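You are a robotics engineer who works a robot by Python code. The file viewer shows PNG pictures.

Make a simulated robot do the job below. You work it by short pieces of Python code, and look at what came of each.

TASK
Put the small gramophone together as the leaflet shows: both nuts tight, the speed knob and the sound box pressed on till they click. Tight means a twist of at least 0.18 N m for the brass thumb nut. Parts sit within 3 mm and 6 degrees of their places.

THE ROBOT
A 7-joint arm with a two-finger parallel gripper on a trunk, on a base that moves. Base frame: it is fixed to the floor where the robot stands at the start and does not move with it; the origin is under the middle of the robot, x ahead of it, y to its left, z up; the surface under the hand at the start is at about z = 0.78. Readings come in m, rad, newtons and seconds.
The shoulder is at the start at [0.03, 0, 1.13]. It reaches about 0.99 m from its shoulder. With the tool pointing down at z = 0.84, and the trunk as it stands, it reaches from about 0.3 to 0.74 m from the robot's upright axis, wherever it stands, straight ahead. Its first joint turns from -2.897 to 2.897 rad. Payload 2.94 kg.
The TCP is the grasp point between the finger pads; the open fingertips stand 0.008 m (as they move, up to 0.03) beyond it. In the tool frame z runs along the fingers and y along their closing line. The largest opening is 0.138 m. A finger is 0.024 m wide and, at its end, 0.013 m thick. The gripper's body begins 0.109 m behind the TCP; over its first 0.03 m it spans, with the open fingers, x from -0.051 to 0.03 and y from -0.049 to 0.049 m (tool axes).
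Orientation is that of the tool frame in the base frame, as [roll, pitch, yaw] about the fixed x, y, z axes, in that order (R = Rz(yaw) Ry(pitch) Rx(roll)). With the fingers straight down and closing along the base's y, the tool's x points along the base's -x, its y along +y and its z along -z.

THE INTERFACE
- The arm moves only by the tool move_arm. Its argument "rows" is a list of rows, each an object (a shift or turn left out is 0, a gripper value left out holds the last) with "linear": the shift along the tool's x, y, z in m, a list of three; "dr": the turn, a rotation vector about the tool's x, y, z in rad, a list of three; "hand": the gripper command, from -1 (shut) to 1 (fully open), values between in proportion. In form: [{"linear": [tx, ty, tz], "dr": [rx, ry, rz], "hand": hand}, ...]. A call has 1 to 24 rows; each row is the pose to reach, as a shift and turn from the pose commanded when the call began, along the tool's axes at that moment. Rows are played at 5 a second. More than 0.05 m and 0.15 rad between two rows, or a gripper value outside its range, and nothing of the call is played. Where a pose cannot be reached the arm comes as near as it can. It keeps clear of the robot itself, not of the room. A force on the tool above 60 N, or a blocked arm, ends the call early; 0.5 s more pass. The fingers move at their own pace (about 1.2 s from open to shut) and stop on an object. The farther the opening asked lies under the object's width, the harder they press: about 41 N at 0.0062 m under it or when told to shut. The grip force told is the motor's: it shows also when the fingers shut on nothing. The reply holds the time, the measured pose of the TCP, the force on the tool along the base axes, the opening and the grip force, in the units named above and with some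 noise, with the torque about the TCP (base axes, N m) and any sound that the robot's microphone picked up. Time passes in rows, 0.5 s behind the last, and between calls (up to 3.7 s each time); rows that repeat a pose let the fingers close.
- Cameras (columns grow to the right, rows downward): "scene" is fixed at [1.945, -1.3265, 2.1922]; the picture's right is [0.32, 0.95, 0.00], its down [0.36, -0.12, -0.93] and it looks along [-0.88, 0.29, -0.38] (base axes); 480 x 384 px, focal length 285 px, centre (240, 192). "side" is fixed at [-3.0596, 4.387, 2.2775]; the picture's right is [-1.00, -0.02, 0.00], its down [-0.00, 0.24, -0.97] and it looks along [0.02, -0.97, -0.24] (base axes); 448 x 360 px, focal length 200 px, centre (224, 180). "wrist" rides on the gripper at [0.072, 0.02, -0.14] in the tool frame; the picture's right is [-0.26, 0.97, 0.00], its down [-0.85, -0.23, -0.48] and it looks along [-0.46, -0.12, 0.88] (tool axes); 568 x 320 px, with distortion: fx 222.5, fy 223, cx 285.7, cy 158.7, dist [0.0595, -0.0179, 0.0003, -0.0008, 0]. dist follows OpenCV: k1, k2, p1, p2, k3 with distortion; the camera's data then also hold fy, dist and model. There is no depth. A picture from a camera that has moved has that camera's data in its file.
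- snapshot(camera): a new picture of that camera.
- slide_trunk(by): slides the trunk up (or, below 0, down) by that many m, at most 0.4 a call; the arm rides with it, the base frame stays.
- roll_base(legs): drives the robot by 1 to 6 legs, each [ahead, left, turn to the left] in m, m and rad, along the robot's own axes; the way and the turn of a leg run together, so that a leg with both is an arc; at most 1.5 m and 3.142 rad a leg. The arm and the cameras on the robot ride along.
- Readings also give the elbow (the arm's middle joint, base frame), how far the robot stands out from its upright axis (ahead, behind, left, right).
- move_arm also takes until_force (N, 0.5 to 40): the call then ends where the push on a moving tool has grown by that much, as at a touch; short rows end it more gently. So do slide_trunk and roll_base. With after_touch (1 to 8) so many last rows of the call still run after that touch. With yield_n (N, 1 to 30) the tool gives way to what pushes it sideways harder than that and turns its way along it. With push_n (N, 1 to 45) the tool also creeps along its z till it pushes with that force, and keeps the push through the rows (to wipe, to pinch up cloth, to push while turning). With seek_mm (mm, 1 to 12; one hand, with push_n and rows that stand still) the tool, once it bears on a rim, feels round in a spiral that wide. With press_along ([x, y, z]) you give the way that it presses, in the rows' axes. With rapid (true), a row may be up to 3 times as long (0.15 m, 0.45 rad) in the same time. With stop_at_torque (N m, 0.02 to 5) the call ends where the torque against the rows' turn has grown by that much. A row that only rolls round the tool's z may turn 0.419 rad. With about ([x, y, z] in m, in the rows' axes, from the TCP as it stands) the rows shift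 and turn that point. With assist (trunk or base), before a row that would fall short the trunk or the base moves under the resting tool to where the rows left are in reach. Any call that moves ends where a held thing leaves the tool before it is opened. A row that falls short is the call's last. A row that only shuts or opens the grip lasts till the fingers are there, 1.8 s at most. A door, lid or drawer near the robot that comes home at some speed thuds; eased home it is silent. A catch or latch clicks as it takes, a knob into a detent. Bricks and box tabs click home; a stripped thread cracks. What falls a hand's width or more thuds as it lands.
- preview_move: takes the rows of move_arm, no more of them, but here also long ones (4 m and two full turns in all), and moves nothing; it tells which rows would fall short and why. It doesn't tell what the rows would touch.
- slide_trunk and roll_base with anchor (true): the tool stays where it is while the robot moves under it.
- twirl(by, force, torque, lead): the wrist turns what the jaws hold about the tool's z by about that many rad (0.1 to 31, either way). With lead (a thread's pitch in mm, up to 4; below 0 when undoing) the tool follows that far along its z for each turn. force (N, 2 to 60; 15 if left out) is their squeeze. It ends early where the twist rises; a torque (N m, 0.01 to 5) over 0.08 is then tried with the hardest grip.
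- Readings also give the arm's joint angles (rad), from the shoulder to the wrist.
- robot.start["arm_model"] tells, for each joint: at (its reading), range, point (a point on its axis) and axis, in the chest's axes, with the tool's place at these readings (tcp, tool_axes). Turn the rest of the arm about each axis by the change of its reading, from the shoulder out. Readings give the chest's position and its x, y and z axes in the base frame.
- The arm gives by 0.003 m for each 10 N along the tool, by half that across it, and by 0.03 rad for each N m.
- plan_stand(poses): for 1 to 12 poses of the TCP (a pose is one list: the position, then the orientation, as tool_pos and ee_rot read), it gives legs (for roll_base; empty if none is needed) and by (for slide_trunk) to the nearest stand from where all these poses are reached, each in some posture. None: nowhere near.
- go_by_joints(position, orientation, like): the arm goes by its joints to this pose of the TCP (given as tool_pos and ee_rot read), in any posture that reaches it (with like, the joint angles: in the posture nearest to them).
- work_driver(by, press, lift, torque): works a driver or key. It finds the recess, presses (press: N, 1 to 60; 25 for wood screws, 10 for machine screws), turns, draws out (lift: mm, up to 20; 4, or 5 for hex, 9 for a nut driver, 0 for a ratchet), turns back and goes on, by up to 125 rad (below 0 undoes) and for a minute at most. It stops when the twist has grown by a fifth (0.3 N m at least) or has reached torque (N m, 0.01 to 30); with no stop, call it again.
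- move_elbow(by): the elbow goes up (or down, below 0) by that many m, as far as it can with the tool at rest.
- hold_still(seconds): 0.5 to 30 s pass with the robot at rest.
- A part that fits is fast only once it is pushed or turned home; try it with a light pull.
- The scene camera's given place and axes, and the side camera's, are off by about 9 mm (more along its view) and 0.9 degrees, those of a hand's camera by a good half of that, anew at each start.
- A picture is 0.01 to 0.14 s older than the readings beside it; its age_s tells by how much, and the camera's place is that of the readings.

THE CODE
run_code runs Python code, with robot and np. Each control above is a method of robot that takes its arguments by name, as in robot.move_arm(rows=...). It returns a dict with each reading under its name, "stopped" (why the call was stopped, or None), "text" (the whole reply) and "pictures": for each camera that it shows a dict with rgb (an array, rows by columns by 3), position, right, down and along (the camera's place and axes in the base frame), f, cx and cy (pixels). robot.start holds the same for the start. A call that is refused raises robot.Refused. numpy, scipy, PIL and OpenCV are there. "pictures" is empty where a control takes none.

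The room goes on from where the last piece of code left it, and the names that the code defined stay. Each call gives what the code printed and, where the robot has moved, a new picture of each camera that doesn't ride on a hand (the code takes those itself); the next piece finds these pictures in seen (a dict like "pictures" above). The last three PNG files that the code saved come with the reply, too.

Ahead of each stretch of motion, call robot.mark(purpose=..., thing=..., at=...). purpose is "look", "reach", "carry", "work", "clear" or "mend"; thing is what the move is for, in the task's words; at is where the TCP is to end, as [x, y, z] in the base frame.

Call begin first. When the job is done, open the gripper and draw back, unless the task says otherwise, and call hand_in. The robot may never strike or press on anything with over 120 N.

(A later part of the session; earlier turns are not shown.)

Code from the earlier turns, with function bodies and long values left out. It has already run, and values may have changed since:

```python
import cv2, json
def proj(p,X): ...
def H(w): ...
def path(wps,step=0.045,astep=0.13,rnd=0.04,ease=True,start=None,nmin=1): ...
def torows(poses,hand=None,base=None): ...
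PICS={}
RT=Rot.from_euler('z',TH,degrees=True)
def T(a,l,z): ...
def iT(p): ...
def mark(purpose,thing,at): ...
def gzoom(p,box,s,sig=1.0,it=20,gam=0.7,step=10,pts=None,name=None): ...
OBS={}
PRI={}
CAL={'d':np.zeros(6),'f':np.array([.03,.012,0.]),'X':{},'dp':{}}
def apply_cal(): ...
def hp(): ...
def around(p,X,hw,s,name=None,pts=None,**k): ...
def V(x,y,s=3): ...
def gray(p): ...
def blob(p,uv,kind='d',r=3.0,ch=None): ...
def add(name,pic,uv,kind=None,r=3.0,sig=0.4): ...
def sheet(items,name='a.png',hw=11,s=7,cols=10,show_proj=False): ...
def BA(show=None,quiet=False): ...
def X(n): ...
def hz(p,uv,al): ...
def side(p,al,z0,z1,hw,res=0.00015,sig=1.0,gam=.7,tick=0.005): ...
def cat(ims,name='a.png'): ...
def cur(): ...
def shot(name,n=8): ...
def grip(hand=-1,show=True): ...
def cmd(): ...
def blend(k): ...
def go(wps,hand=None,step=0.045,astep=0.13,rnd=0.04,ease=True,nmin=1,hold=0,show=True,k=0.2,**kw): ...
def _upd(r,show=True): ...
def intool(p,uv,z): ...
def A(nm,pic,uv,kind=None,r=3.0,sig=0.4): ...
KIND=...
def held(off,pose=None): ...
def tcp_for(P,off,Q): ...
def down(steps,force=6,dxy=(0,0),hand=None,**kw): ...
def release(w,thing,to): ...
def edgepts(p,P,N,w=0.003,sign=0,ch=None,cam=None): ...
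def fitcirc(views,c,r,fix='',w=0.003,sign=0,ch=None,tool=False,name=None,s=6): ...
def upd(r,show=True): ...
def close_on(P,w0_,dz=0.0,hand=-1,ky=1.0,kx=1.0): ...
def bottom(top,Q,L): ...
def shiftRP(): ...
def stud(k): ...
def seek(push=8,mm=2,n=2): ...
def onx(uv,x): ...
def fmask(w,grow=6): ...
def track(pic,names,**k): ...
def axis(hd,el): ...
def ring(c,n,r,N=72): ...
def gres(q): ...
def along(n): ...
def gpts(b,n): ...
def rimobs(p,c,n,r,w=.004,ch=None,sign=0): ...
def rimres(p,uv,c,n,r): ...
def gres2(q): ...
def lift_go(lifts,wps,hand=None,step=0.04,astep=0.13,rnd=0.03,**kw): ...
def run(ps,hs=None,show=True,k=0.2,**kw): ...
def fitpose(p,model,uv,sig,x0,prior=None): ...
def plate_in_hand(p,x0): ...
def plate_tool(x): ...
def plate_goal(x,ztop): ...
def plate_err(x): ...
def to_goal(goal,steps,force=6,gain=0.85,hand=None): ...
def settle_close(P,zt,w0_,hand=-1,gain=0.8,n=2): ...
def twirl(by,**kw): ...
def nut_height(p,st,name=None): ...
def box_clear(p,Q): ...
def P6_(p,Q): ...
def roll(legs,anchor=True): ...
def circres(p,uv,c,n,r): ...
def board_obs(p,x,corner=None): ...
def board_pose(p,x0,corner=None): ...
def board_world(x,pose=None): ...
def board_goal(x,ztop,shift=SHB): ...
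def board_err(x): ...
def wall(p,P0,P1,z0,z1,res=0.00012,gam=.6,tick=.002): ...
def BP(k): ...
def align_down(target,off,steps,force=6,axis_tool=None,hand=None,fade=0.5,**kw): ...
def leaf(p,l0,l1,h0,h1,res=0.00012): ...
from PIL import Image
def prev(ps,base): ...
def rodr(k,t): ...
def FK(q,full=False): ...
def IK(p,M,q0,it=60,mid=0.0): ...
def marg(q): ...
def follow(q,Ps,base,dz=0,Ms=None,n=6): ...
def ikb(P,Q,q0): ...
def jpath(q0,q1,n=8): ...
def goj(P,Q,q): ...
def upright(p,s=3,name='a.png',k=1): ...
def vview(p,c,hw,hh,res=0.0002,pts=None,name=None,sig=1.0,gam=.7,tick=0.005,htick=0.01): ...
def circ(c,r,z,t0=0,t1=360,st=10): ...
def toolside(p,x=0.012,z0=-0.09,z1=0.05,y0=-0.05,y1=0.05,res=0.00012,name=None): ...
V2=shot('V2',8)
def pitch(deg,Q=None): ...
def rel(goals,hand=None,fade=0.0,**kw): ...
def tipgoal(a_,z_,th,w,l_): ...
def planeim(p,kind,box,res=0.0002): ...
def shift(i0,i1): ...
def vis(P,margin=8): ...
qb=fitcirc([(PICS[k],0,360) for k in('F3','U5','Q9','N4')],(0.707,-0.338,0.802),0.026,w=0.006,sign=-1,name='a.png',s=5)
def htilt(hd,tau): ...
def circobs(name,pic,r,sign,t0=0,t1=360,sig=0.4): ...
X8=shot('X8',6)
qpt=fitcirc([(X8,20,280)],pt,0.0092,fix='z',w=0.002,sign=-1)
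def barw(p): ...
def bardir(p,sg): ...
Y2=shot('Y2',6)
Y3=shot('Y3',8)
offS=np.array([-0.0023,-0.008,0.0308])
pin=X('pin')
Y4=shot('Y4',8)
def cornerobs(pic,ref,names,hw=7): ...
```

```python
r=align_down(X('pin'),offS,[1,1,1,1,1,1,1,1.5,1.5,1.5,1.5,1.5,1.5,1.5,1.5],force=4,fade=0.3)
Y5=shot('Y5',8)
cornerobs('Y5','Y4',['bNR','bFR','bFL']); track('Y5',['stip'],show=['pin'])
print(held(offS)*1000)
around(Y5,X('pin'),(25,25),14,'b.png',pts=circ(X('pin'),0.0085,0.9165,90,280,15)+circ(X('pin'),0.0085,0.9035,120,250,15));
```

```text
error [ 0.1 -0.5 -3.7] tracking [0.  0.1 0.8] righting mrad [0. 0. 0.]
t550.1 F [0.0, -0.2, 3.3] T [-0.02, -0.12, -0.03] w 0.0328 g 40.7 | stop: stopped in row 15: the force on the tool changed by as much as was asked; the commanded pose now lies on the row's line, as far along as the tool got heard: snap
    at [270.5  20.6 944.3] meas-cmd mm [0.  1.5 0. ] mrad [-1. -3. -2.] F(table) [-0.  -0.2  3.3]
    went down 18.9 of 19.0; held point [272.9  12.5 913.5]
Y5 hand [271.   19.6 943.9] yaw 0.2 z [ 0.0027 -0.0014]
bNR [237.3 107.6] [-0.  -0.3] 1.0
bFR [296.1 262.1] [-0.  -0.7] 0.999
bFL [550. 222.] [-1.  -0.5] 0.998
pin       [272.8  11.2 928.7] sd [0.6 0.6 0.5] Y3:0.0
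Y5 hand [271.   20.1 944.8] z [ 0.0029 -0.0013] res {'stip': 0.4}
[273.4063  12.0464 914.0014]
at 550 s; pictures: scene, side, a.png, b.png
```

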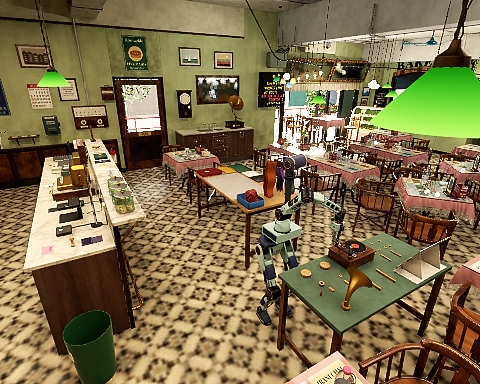

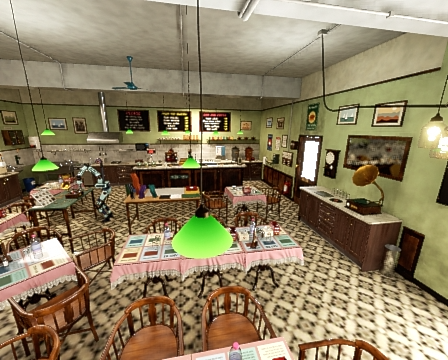

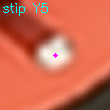

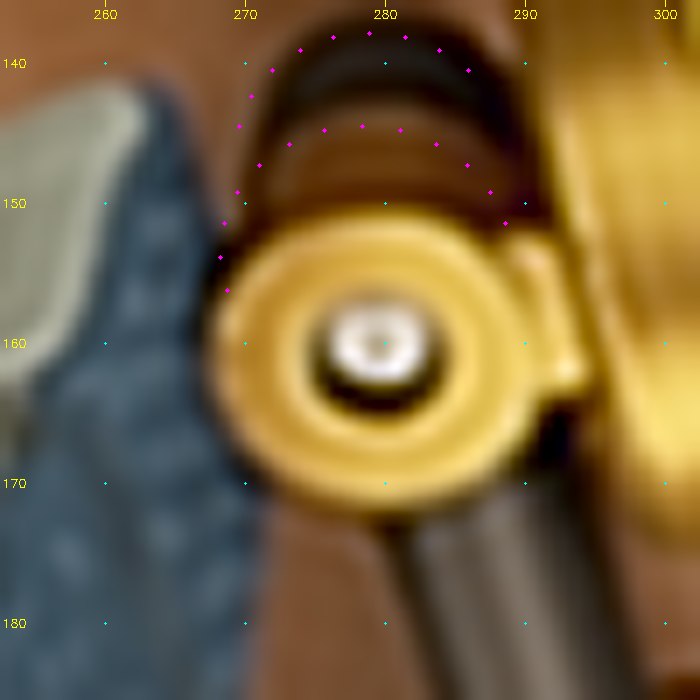

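```python
mark('work','sound box',T(*(hp()+[0,0,0.006])))
a,Q=cmd(); e=T(0,-0.0007,0)
r=run([(a+e+[0,0,z/1000],Q) for z in (1.5,3,4.5,6,7)],None,until_force=7)
Y6=shot('Y6',8)
cornerobs('Y6','Y4',['bNR','bFR','bFL']); track('Y6',['stip'],show=[])
print(held(offS)*1000)
Image.fromarray(np.hstack([gzoom(p,(255,130,305,180),12) for p in (Y5,Y6)])).save('a.png')
ims=[vview(p,(0.4309,0.012,0.93),0.03,0.065,0.0002) for p in (Y4,Y5,Y6)]; cat(ims,'b.png')
```

```text
t551.4 F [-0.3, 1.5, -1.2] T [-0.03, 0.07, 0.05] w 0.0328 g 40.8 | stop: None 
    at [269.7  18.7 951.3] meas-cmd mm [-0.8  0.  -0. ] mrad [1. 1. 5.] F(table) [ 0.   1.5 -1.2]
Y6 hand [269.7  18.5 951.3] yaw 0.6 z [-0.0004 -0.    ]
bNR [239.3 105.6] [-1.3 -0.9] 1.0
bFR [295.9 259.1] [-0.2  0.1] 0.999
bFL [544.6 219.7] [ 0.4 -0.4] 0.999
Y6 hand [270.5  18.8 951.1] z [-0.0005  0.    ] res {'stip': 0.1}
[272.8382  10.8609 920.3381]
at 551 s; pictures: scene, side, a.png, b.png
```

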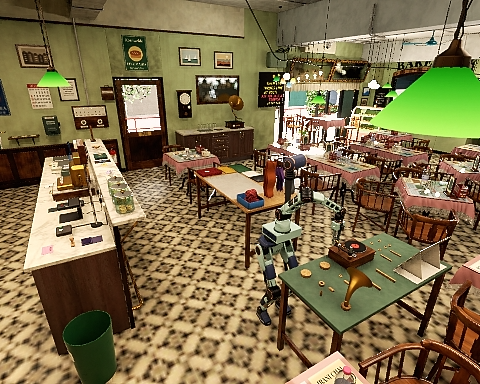

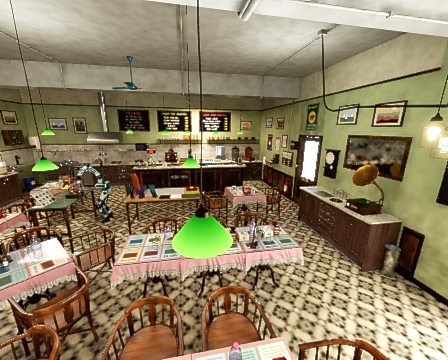

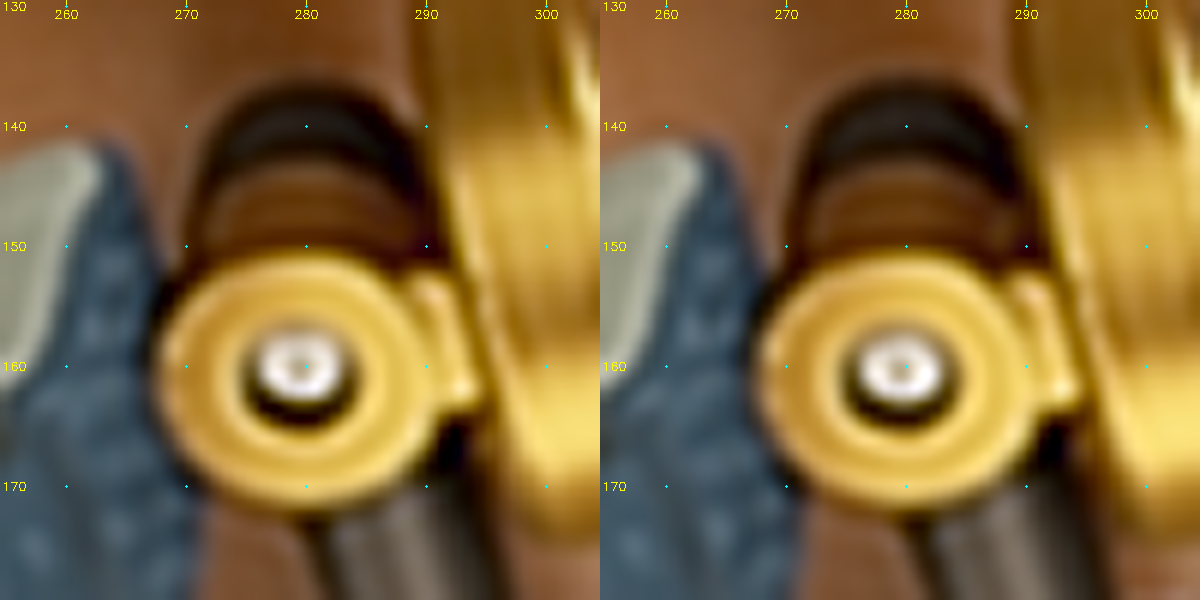

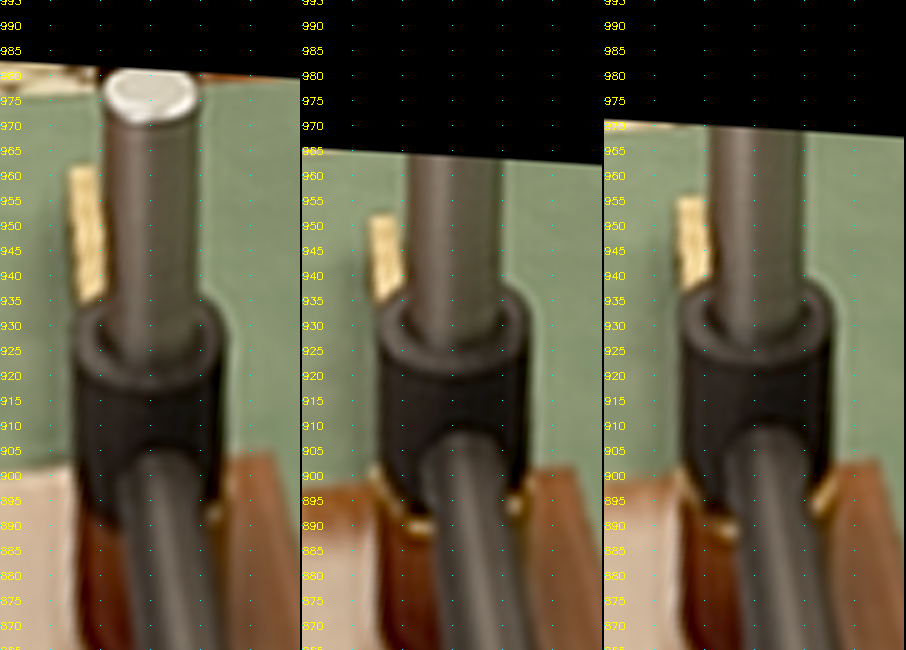

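```python
mark('clear','sound box',T(0.272,0.019,1.0))
a,Q=cmd()
r=run([(a-[0,0,z/1000],Q) for z in (1.5,2.8,3.6)],None,until_force=4)
grip(H(0.045),False)
a,Q=cmd(); r=go([(a+[0,0,0.05],Q)],step=0.03)
Y7=shot('Y7',8)
cornerobs('Y7','Y3',['bNR','bFR','bFL']); track('Y7',['stip'],show=[])
Image.fromarray(Y7['rgb']).resize((1704,960),Image.LANCZOS).save('a.png')
ims=[vview(p,(0.4309,0.012,0.93),0.03,0.065,0.0002) for p in (Y3,Y7)]; cat(ims,'b.png')
```

```text
t552.4 F [0.0, -0.5, -1.3] T [-0.01, 0.09, 0.02] w 0.0328 g 41.0 | stop: None 
    at [271.1  18.5 947.7] meas-cmd mm [ 0.8 -0.2 -0. ] mrad [1. 1. 2.] F(table) [-0.1 -0.5 -1.3]
t554.0 F [0.7, 0.5, -0.7] T [0.01, 0.02, -0.01] w 0.0449 g 0.0 | stop: None 
    at [271.7  17.4 996.4] meas-cmd mm [ 1.2 -1.3 -1.3] mrad [ 3. -1.  2.] F(table) [ 0.8  0.4 -0.7]
Y7 hand [271.3  17.8 997.2] yaw 0.6 z [-0.0001  0.0024]
bNR [247.1  93.7] [-0.3  0.3] 1.0
bFR [295.1 233.1] [-0.  0.] 0.999
bFL [511.1 194.8] [-0.2  0. ] 1.0
Y7 hand [271.3  17.9 997.2] z [-0.0001  0.0026] res {'stip': 0.1}
at 554 s; pictures: scene, side, a.png, b.png
```

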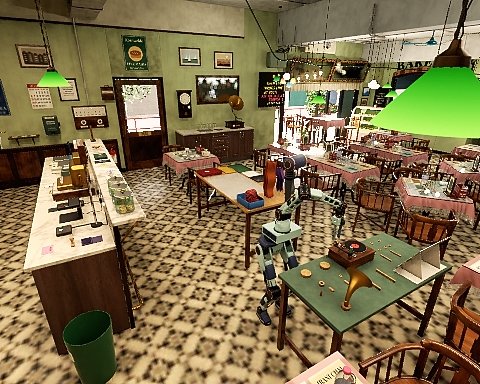

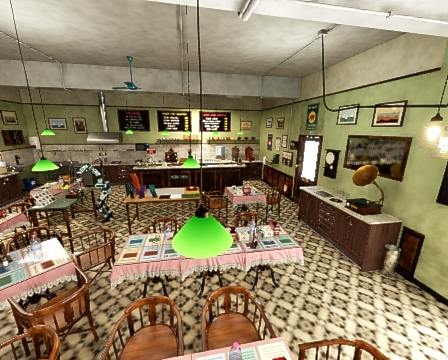

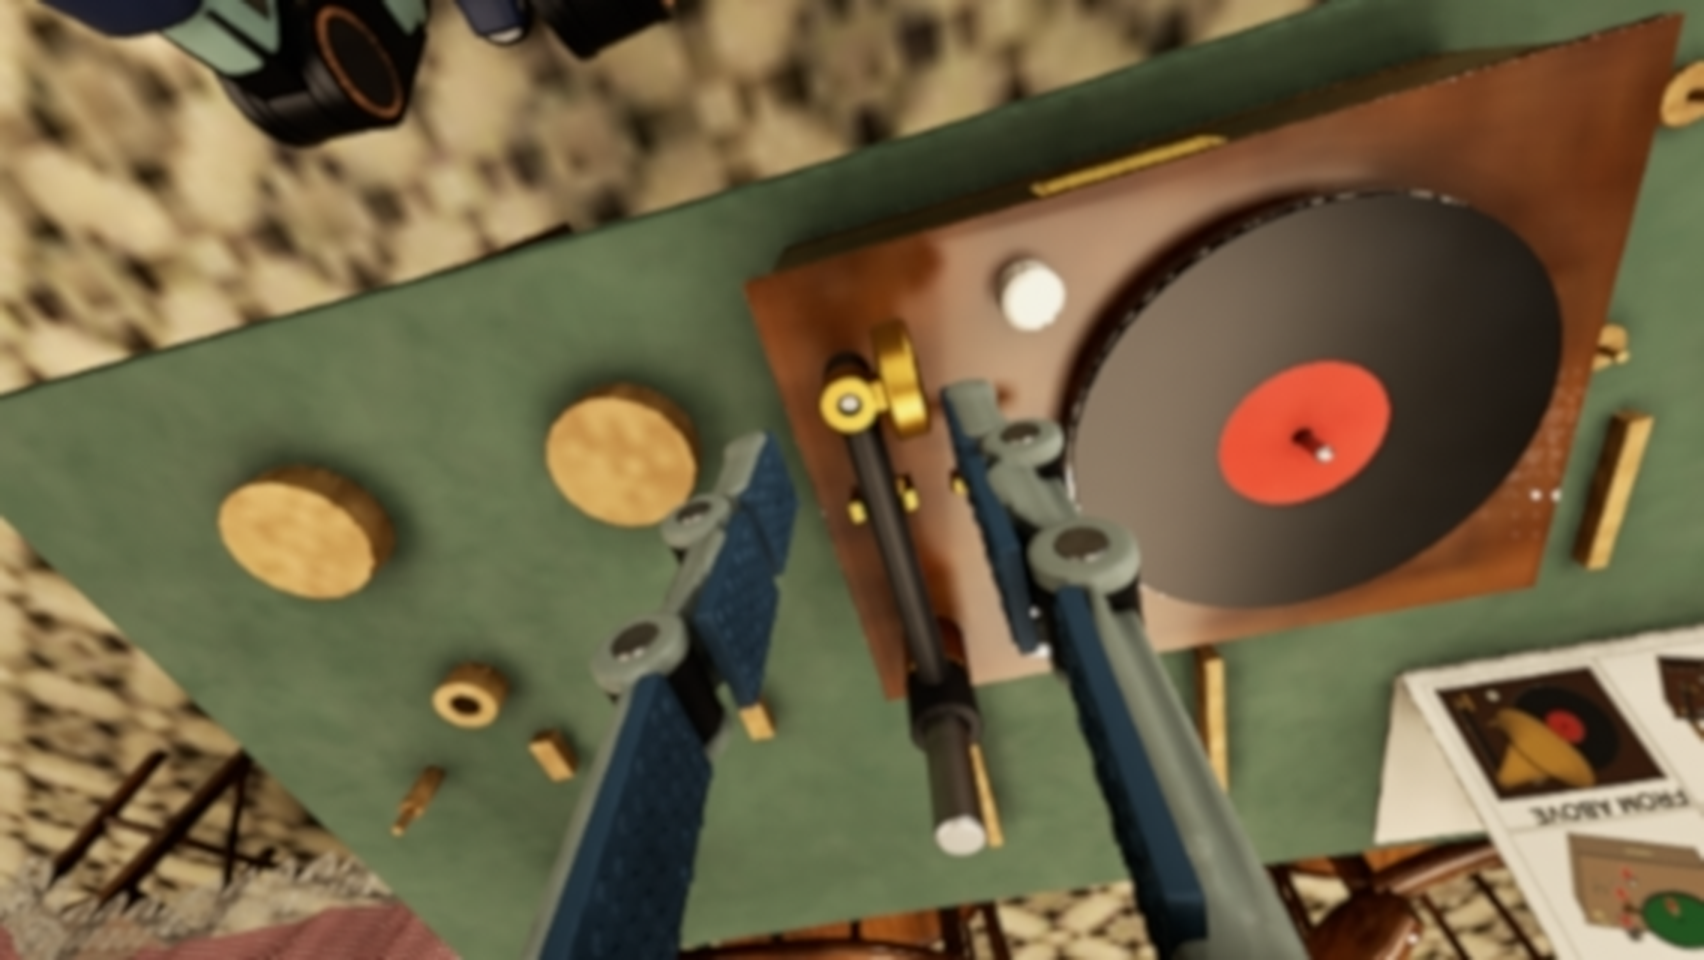

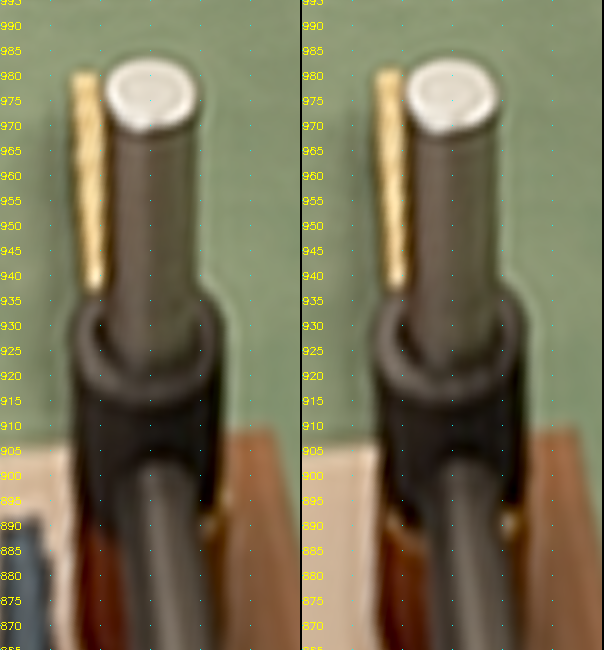

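```python
qb=fitcirc([(PICS[k],0,360) for k in('F3','U5','Q9','N4')]+[(PICS[k],60,300) for k in ('X1','X2','X3','X10')],qb[:3],qb[3],w=0.003,sign=-1)
ims=[vview(PICS[k],(qb[0],qb[1],0.85),0.04,0.085,0.00022) for k in('V1','X1','X3','X10')]; cat(ims,'a.png')
ims=[vview(PICS[k],(qb[0],qb[1],0.85),0.04,0.085,0.00022) for k in('U5','F3','X4','W2')]; cat(ims,'b.png')
```

```text
circle [ 713.49 -335.88  798.86   29.75] mad 0.63 817
at 554 s; pictures: a.png, b.png
```

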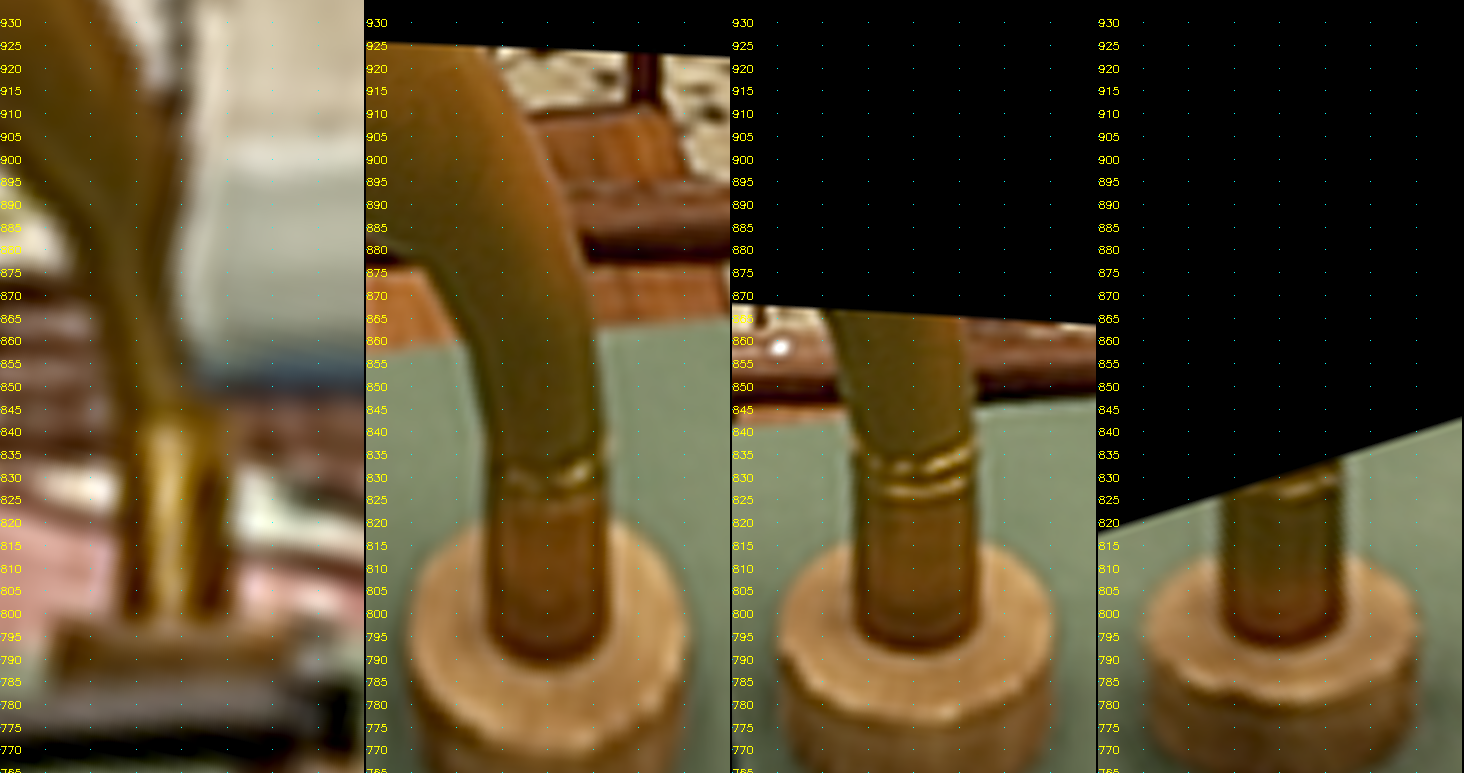

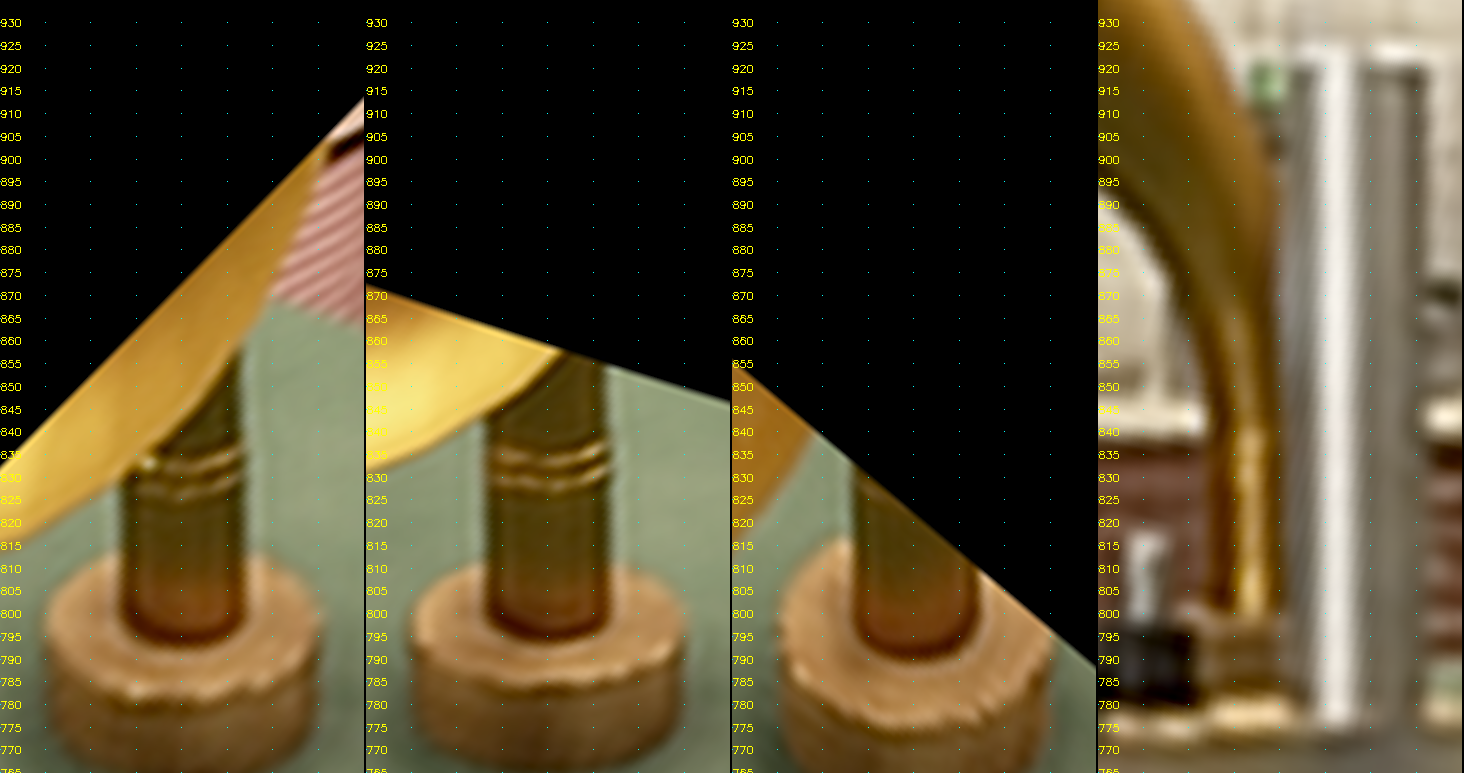

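```python
und=np.array([(13.5,800),(13.5,820),(13.5,840),(16,860),(24,880),(38,897),(60,910),(85,913),(110,911),(135,902),(158,888)])/1000
bak=np.array([(-13.5,800),(-13.5,820),(-13.5,840),(-12,865),(-6,890),(4,915),(18,940),(37,968),(55,998),(66,1022),(74,1048)])/1000
def horncloud(stem,hd,dz=0):
    f=np.array([np.cos(np.radians(hd)),np.sin(np.radians(hd)),0]); s=np.cross([0,0,1.],f); out=[]
    for t in np.linspace(0,10,61):
        u=np.array([np.interp(t,range(11),und[:,k]) for k in(0,1)]); b=np.array([np.interp(t,range(11),bak[:,k]) for k in(0,1)])
        c=(u+b)/2; v=(u-b)/2; r_=np.linalg.norm(v)
        for th in np.arange(0,6.283,0.15): w=c+v*np.cos(th); out.append(np.array([stem[0],stem[1],dz])+f*w[0]+[0,0,w[1]]+s*r_*np.sin(th))
    return np.array(out)
def gboxes(w): return {'fing+':([-.012,w/2+.001,-.06],[.012,w/2+.023,-.008]),'fing-':([-.012,-w/2-.023,-.06],[.012,-w/2-.001,-.008]),'link':([-.014,-.05-w/4,-.11],[.014,.05+w/4,-.06]),'body':([-.051,-.049,-.139],[.03,.049,-.109]),'wrist':([-.06,-.06,-.30],[.06,.06,-.139]),'cam':([.05,-.03,-.175],[.105,.07,-.115])}
def clear(P,Q,cloud,w):
    L=Q.inv().apply(RT.apply(cloud)-P); return {n:np.linalg.norm(np.maximum(np.maximum(np.array(lo)-L,L-np.array(hi)),0),axis=1).min() for n,(lo,hi) in gboxes(w).items()}
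def lowest(P,Q,w): return min((P+Q.apply([[x,y,z] for x in(lo[0],hi[0]) for y in(lo[1],hi[1]) for z in(lo[2],hi[2])]))[:,2].min() for lo,hi in gboxes(w).values())
stem=np.array([0.7132,-0.3356]); HC=horncloud(stem,99.5)
V1c=vview(V2,(0.70,-0.27,0.92),0.14,0.16,0.0005,list(HC[::7]),'a.png',tick=0.02,htick=0.02)
Qg=htilt(9.5,48); zg=Qg.apply([0,0,1]); Pgr=T(*stem,0.823)-zg*0.017; Ppre=Pgr-zg*0.05
wps=[(T(0.31,-0.10,1.015),htilt(3,8)),(T(0.54,-0.345,0.945),htilt(9.5,42)),(Ppre,Qg)]
ps=path(wps,0.042,0.13,0.05,True,start=cmd())+[(Pgr-zg*0.025,Qg),(Pgr,Qg)]
for p,Q in ps[-9:]: print((iT(p)*1000).round(),{k:round(v*1000) for k,v in clear(p,Q,HC,0.045).items()},round(lowest(p,Q,0.045)*1000))
Qf=htilt(25.5,48); Pf=T(0.4312,0.012,0.9635)-Qf.apply([0,0,0.017])
txt=robot.preview_move(rows=torows(wps+[(Pgr,Qg),(Pgr+[0,0,0.05],Qg),(T(0.56,-0.2,1.06),htilt(18,48)),(Pf+[0,0,0.06],Qf),(Pf,Qf),(Pf-Qf.apply([0,0,0.07]),Qf)]))['text']; print(txt[:400])
```

```text
[ 490. -292.  960.] {'fing+': 117, 'fing-': 131, 'link': 150, 'body': 169, 'wrist': 192, 'cam': 234} 960
[ 518. -320.  951.] {'fing+': 98, 'fing-': 130, 'link': 130, 'body': 152, 'wrist': 176, 'cam': 213} 950
[ 548. -339.  938.] {'fing+': 85, 'fing-': 132, 'link': 107, 'body': 130, 'wrist': 153, 'cam': 189} 936
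[ 582. -345.  919.] {'fing+': 76, 'fing-': 112, 'link': 82, 'body': 101, 'wrist': 121, 'cam': 160} 916
[ 617. -344.  897.] {'fing+': 63, 'fing-': 82, 'link': 64, 'body': 72, 'wrist': 86, 'cam': 132} 894
[ 652. -344.  875.] {'fing+': 43, 'fing-': 52, 'link': 55, 'body': 55, 'wrist': 57, 'cam': 112} 872
[ 664. -344.  868.] {'fing+': 33, 'fing-': 41, 'link': 50, 'body': 51, 'wrist': 49, 'cam': 107} 864
[ 682. -341.  851.] {'fing+': 20, 'fing-': 25, 'link': 44, 'body': 39, 'wrist': 40, 'cam': 102} 848
[ 701. -338.  834.] {'fing+': 11, 'fing-': 13, 'link': 32, 'body': 24, 'wrist': 29, 'cam': 101} 831
every row is in reach
at 554 s; pictures: scene, side, a.png
```

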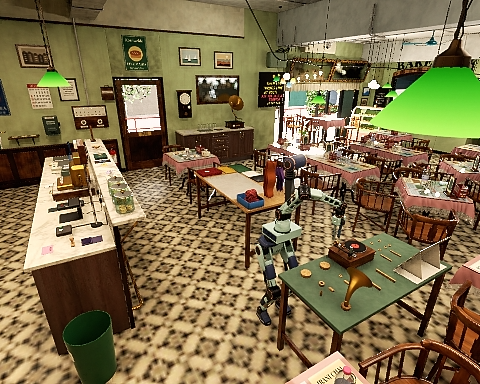

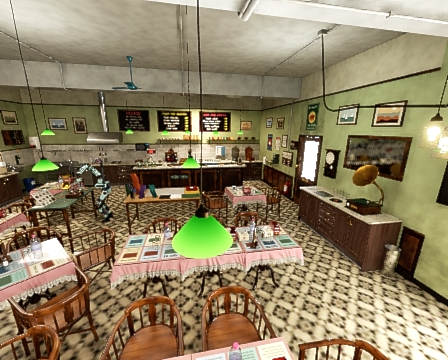

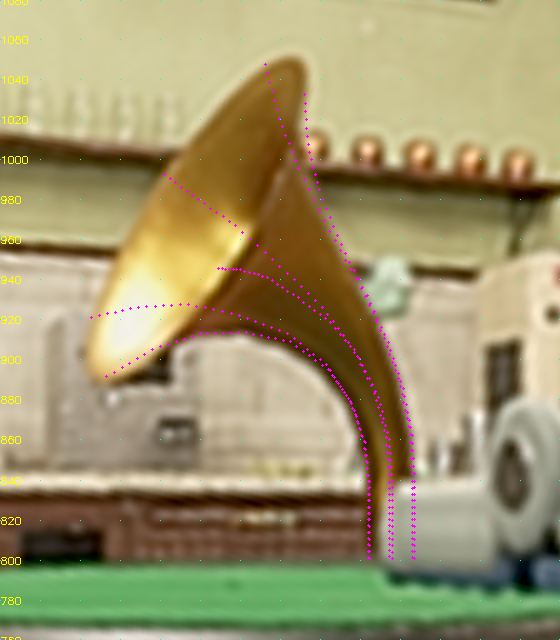

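```python
TAU=46.5; Qg=htilt(9.5,TAU); zg=Qg.apply([0,0,1]); Pgr=T(*stem,0.823)-zg*0.017; Ppre=Pgr-zg*0.05
mark('reach','horn',Pgr)
wps=[(T(0.31,-0.10,1.015),htilt(3,8)),(T(0.54,-0.345,0.945),htilt(9.5,41)),(Ppre,Qg)]
r=go(wps,hand=H(0.046),step=0.042,astep=0.12,rnd=0.05); print(r['joint angles'],r['elbow'])
Z1=shot('Z1',8)
Image.fromarray(np.rot90(np.array(Image.fromarray(Z1['rgb']).resize((1704,960),Image.LANCZOS)),2).copy()).save('b.png')
vview(Z1,(stem[0],stem[1],0.83),0.05,0.06,0.00014,[(stem[0],stem[1],z) for z in np.arange(0.8,0.841,0.01)]+circ(stem,0.0298,0.799,80,290,15)+circ(stem,0.0135,0.799,80,290,15),'a.png');
```

```text
t557.6 F [0.5, -0.7, 1.3] T [-0.06, -0.02, 0.0] w 0.0454 g 0.0 | stop: None 
    at [ 667.8 -339.1  871.3] meas-cmd mm [2.5 4.5 2.2] mrad [-7. -1.  1.] F(table) [ 0.4 -0.8  1.3]
[0.798, 1.148, 0.901, 1.639, -2.15, 0.326, 1.307] [0.3074, -0.4504, 1.2544]
Z1 hand [ 667.2 -339.8  871.3] yaw 9.7 z [0.7159 0.1173]
at 558 s; pictures: scene, side, b.png, a.png
```

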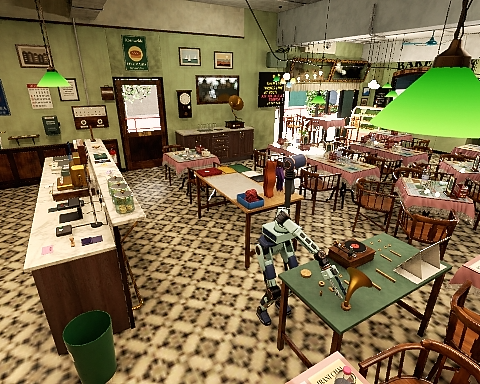

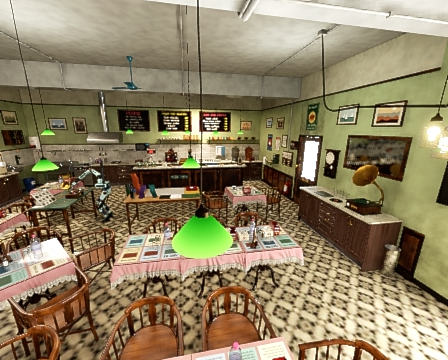

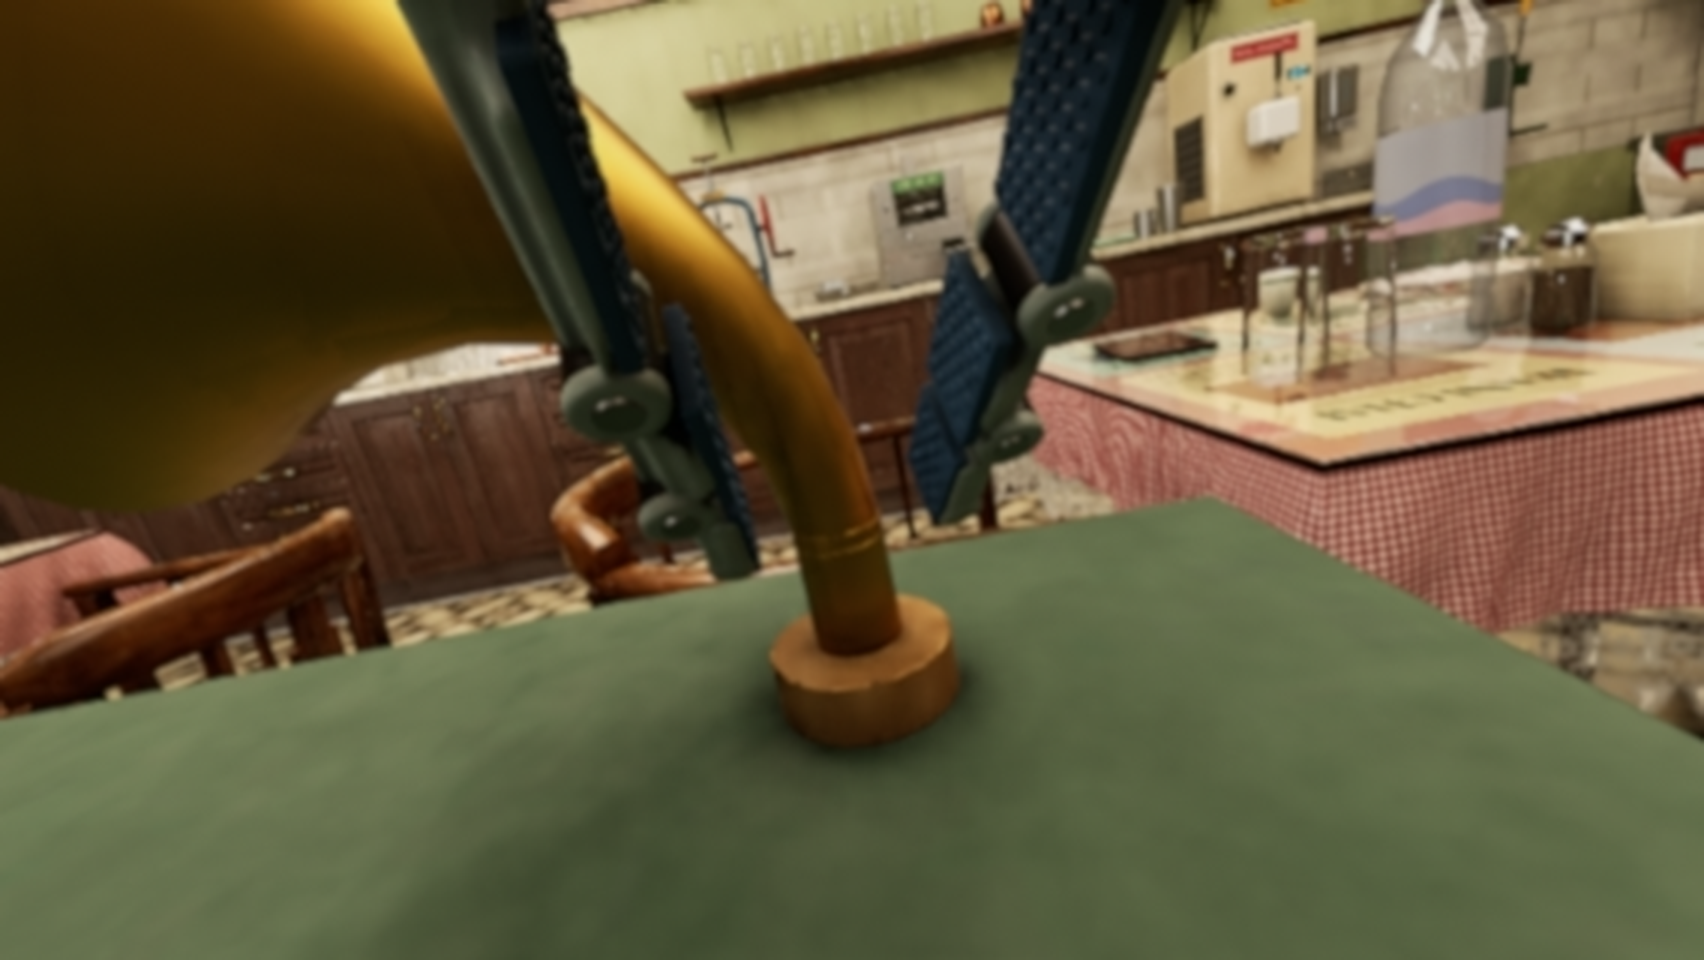

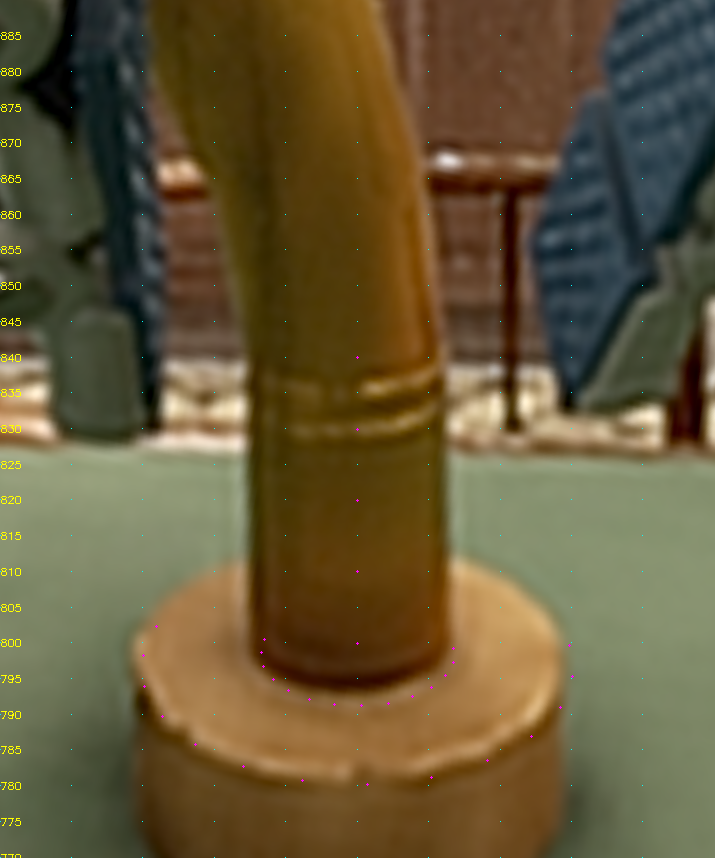

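```python
stem=np.array([0.7132,-0.3345]); Pgr=T(*stem,0.824)-zg*0.017
Qf=htilt(25.5,TAU); Pf=T(0.4312,0.012,0.9635)-Qf.apply([0,0,0.017])
txt=robot.preview_move(rows=torows([(Pgr,Qg),(Pgr+[0,0,0.05],Qg),(T(0.62,-0.28,1.0),htilt(14,TAU)),(T(0.50,-0.1,1.07),htilt(22,TAU)),(Pf+[0,0,0.06],Qf),(Pf,Qf),(Pf-Qf.apply([0,0,0.07]),Qf)]))['text']; print(txt[:400])
gs=[(iT(Pgr-zg*d),Qg) for d in (0.040,0.028,0.016,0.007,0.002,0)]
r=rel(gs,[H(w) for w in(0.045,0.044,0.043,0.042,0.041,0.040)],fade=0.6,until_force=5); print(r['joint angles'])
Z2=shot('Z2',8)
a,Qm=cur(); print('stem in tool',(Qm.inv().apply(T(*stem,0.824)-a)*1000).round(1),(iT((Qm*Qg.inv()).as_rotvec())*1000).round(0))
vview(Z2,(stem[0],stem[1],0.83),0.05,0.06,0.00014,[(stem[0],stem[1],z) for z in np.arange(0.8,0.841,0.01)]+circ(stem,0.0298,0.800,80,290,15)+circ(stem,0.014,0.800,80,290,15),'a.png');
```

```text
every row is in reach
t560.2 F [0.1, 0.9, -0.2] T [0.0, 0.01, -0.03] w 0.0405 g 0.0 | stop: None 
    at [ 700.3 -338.6  835. ] meas-cmd mm [-0.1 -0.9 -0. ] mrad [6. 1. 6.] F(table) [ 0.3  0.9 -0.2]
[0.7, 1.243, 0.831, 1.466, -2.093, 0.269, 1.246]
Z2 hand [ 700.5 -338.2  834.9] yaw 9.7 z [0.7137 0.1276]
stem in tool [-1.1  1.4 17.1] [7. 2. 4.]
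at 560 s; pictures: scene, side, a.png
```

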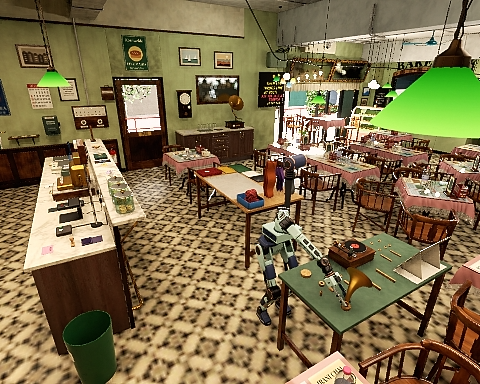

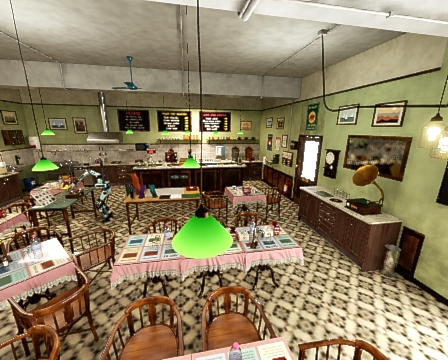

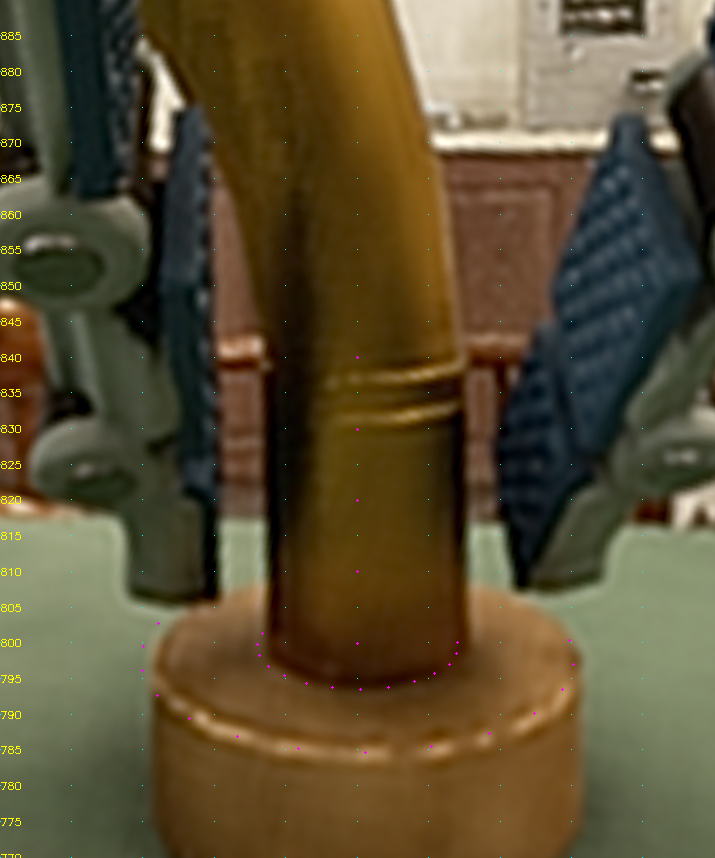

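```python
r=grip(-1)
Z3=shot('Z3',8)
a,Qm=cur(); print('stem in tool',(Qm.inv().apply(T(*stem,0.824)-a)*1000).round(1),(iT((Qm*Qg.inv()).as_rotvec())*1000).round(0))
vview(Z3,(stem[0],stem[1],0.83),0.05,0.06,0.00014,[(stem[0],stem[1],z) for z in np.arange(0.8,0.841,0.01)]+circ(stem,0.0298,0.800,80,290,15)+circ(stem,0.014,0.800,80,290,15),'a.png');
```

```text
t561.0 F [0.1, -0.8, 0.3] T [-0.05, 0.02, 0.01] w 0.0289 g 40.8 | stop: None 
Z3 hand [ 700.4 -338.1  834.8] yaw 9.7 z [0.7137 0.1247]
stem in tool [-1.3  1.3 17. ] [4. 2. 3.]
at 561 s; pictures: scene, side, a.png
```

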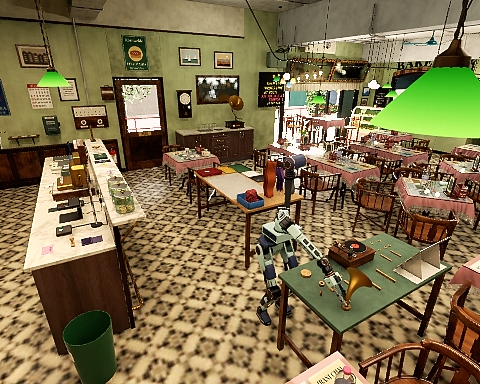

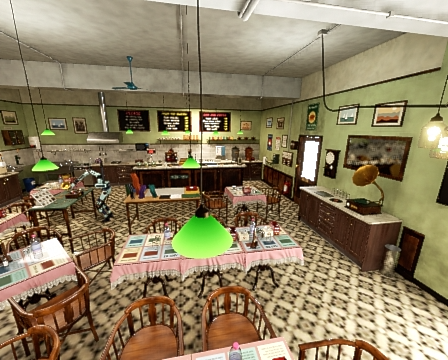

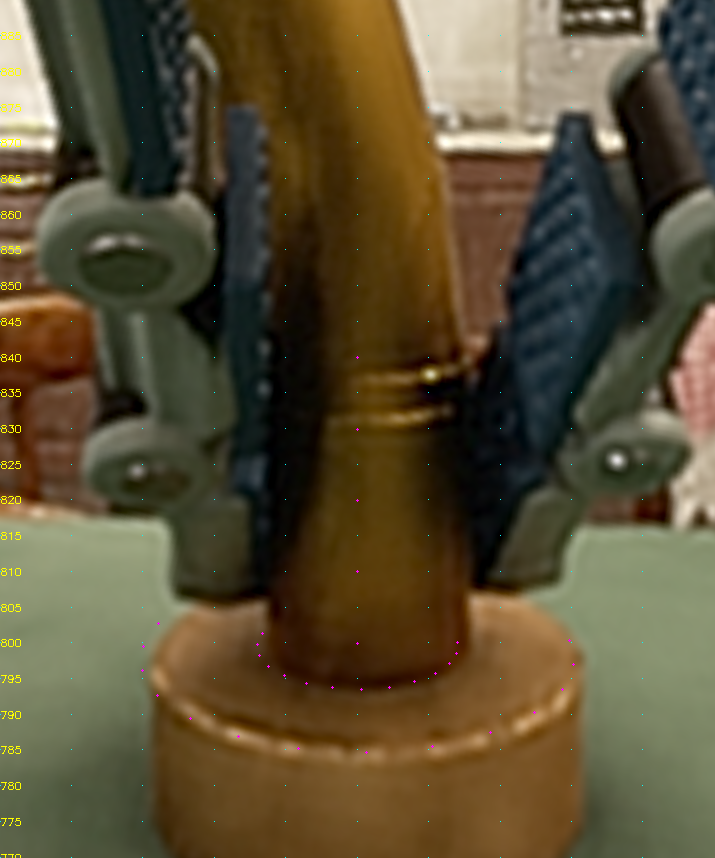

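```python
mark('carry','horn',Pf)
a,Q=cmd(); aZ3,QZ3=cur()
r=run([(a+[0,0,z/1000],Q) for z in np.cumsum([2,3,4,5,5,5,5,5,5,5,5])],None,until_force=14); print(r['joint angles'])
Z4=shot('Z4',8)
Image.fromarray(np.rot90(np.array(Image.fromarray(Z4['rgb']).resize((1704,960),Image.LANCZOS)),2).copy()).save('b.png')
vview(Z4,(stem[0],stem[1],0.85),0.05,0.075,0.00016,None,'a.png');
```

```text
t563.6 F [0.2, 1.4, -1.5] T [-0.11, 0.0, 0.01] w 0.0289 g 40.4 | stop: None 
    at [ 700.8 -338.2  884. ] meas-cmd mm [ 0.4 -0.3 -0. ] mrad [1. 1. 4.] F(table) [ 0.5  1.3 -1.5]
[0.651, 1.086, 0.738, 1.494, -1.84, 0.195, 1.136]
Z4 hand [ 700.8 -337.9  883.7] yaw 9.7 z [0.7138 0.125 ]
at 564 s; pictures: scene, side, b.png, a.png
```

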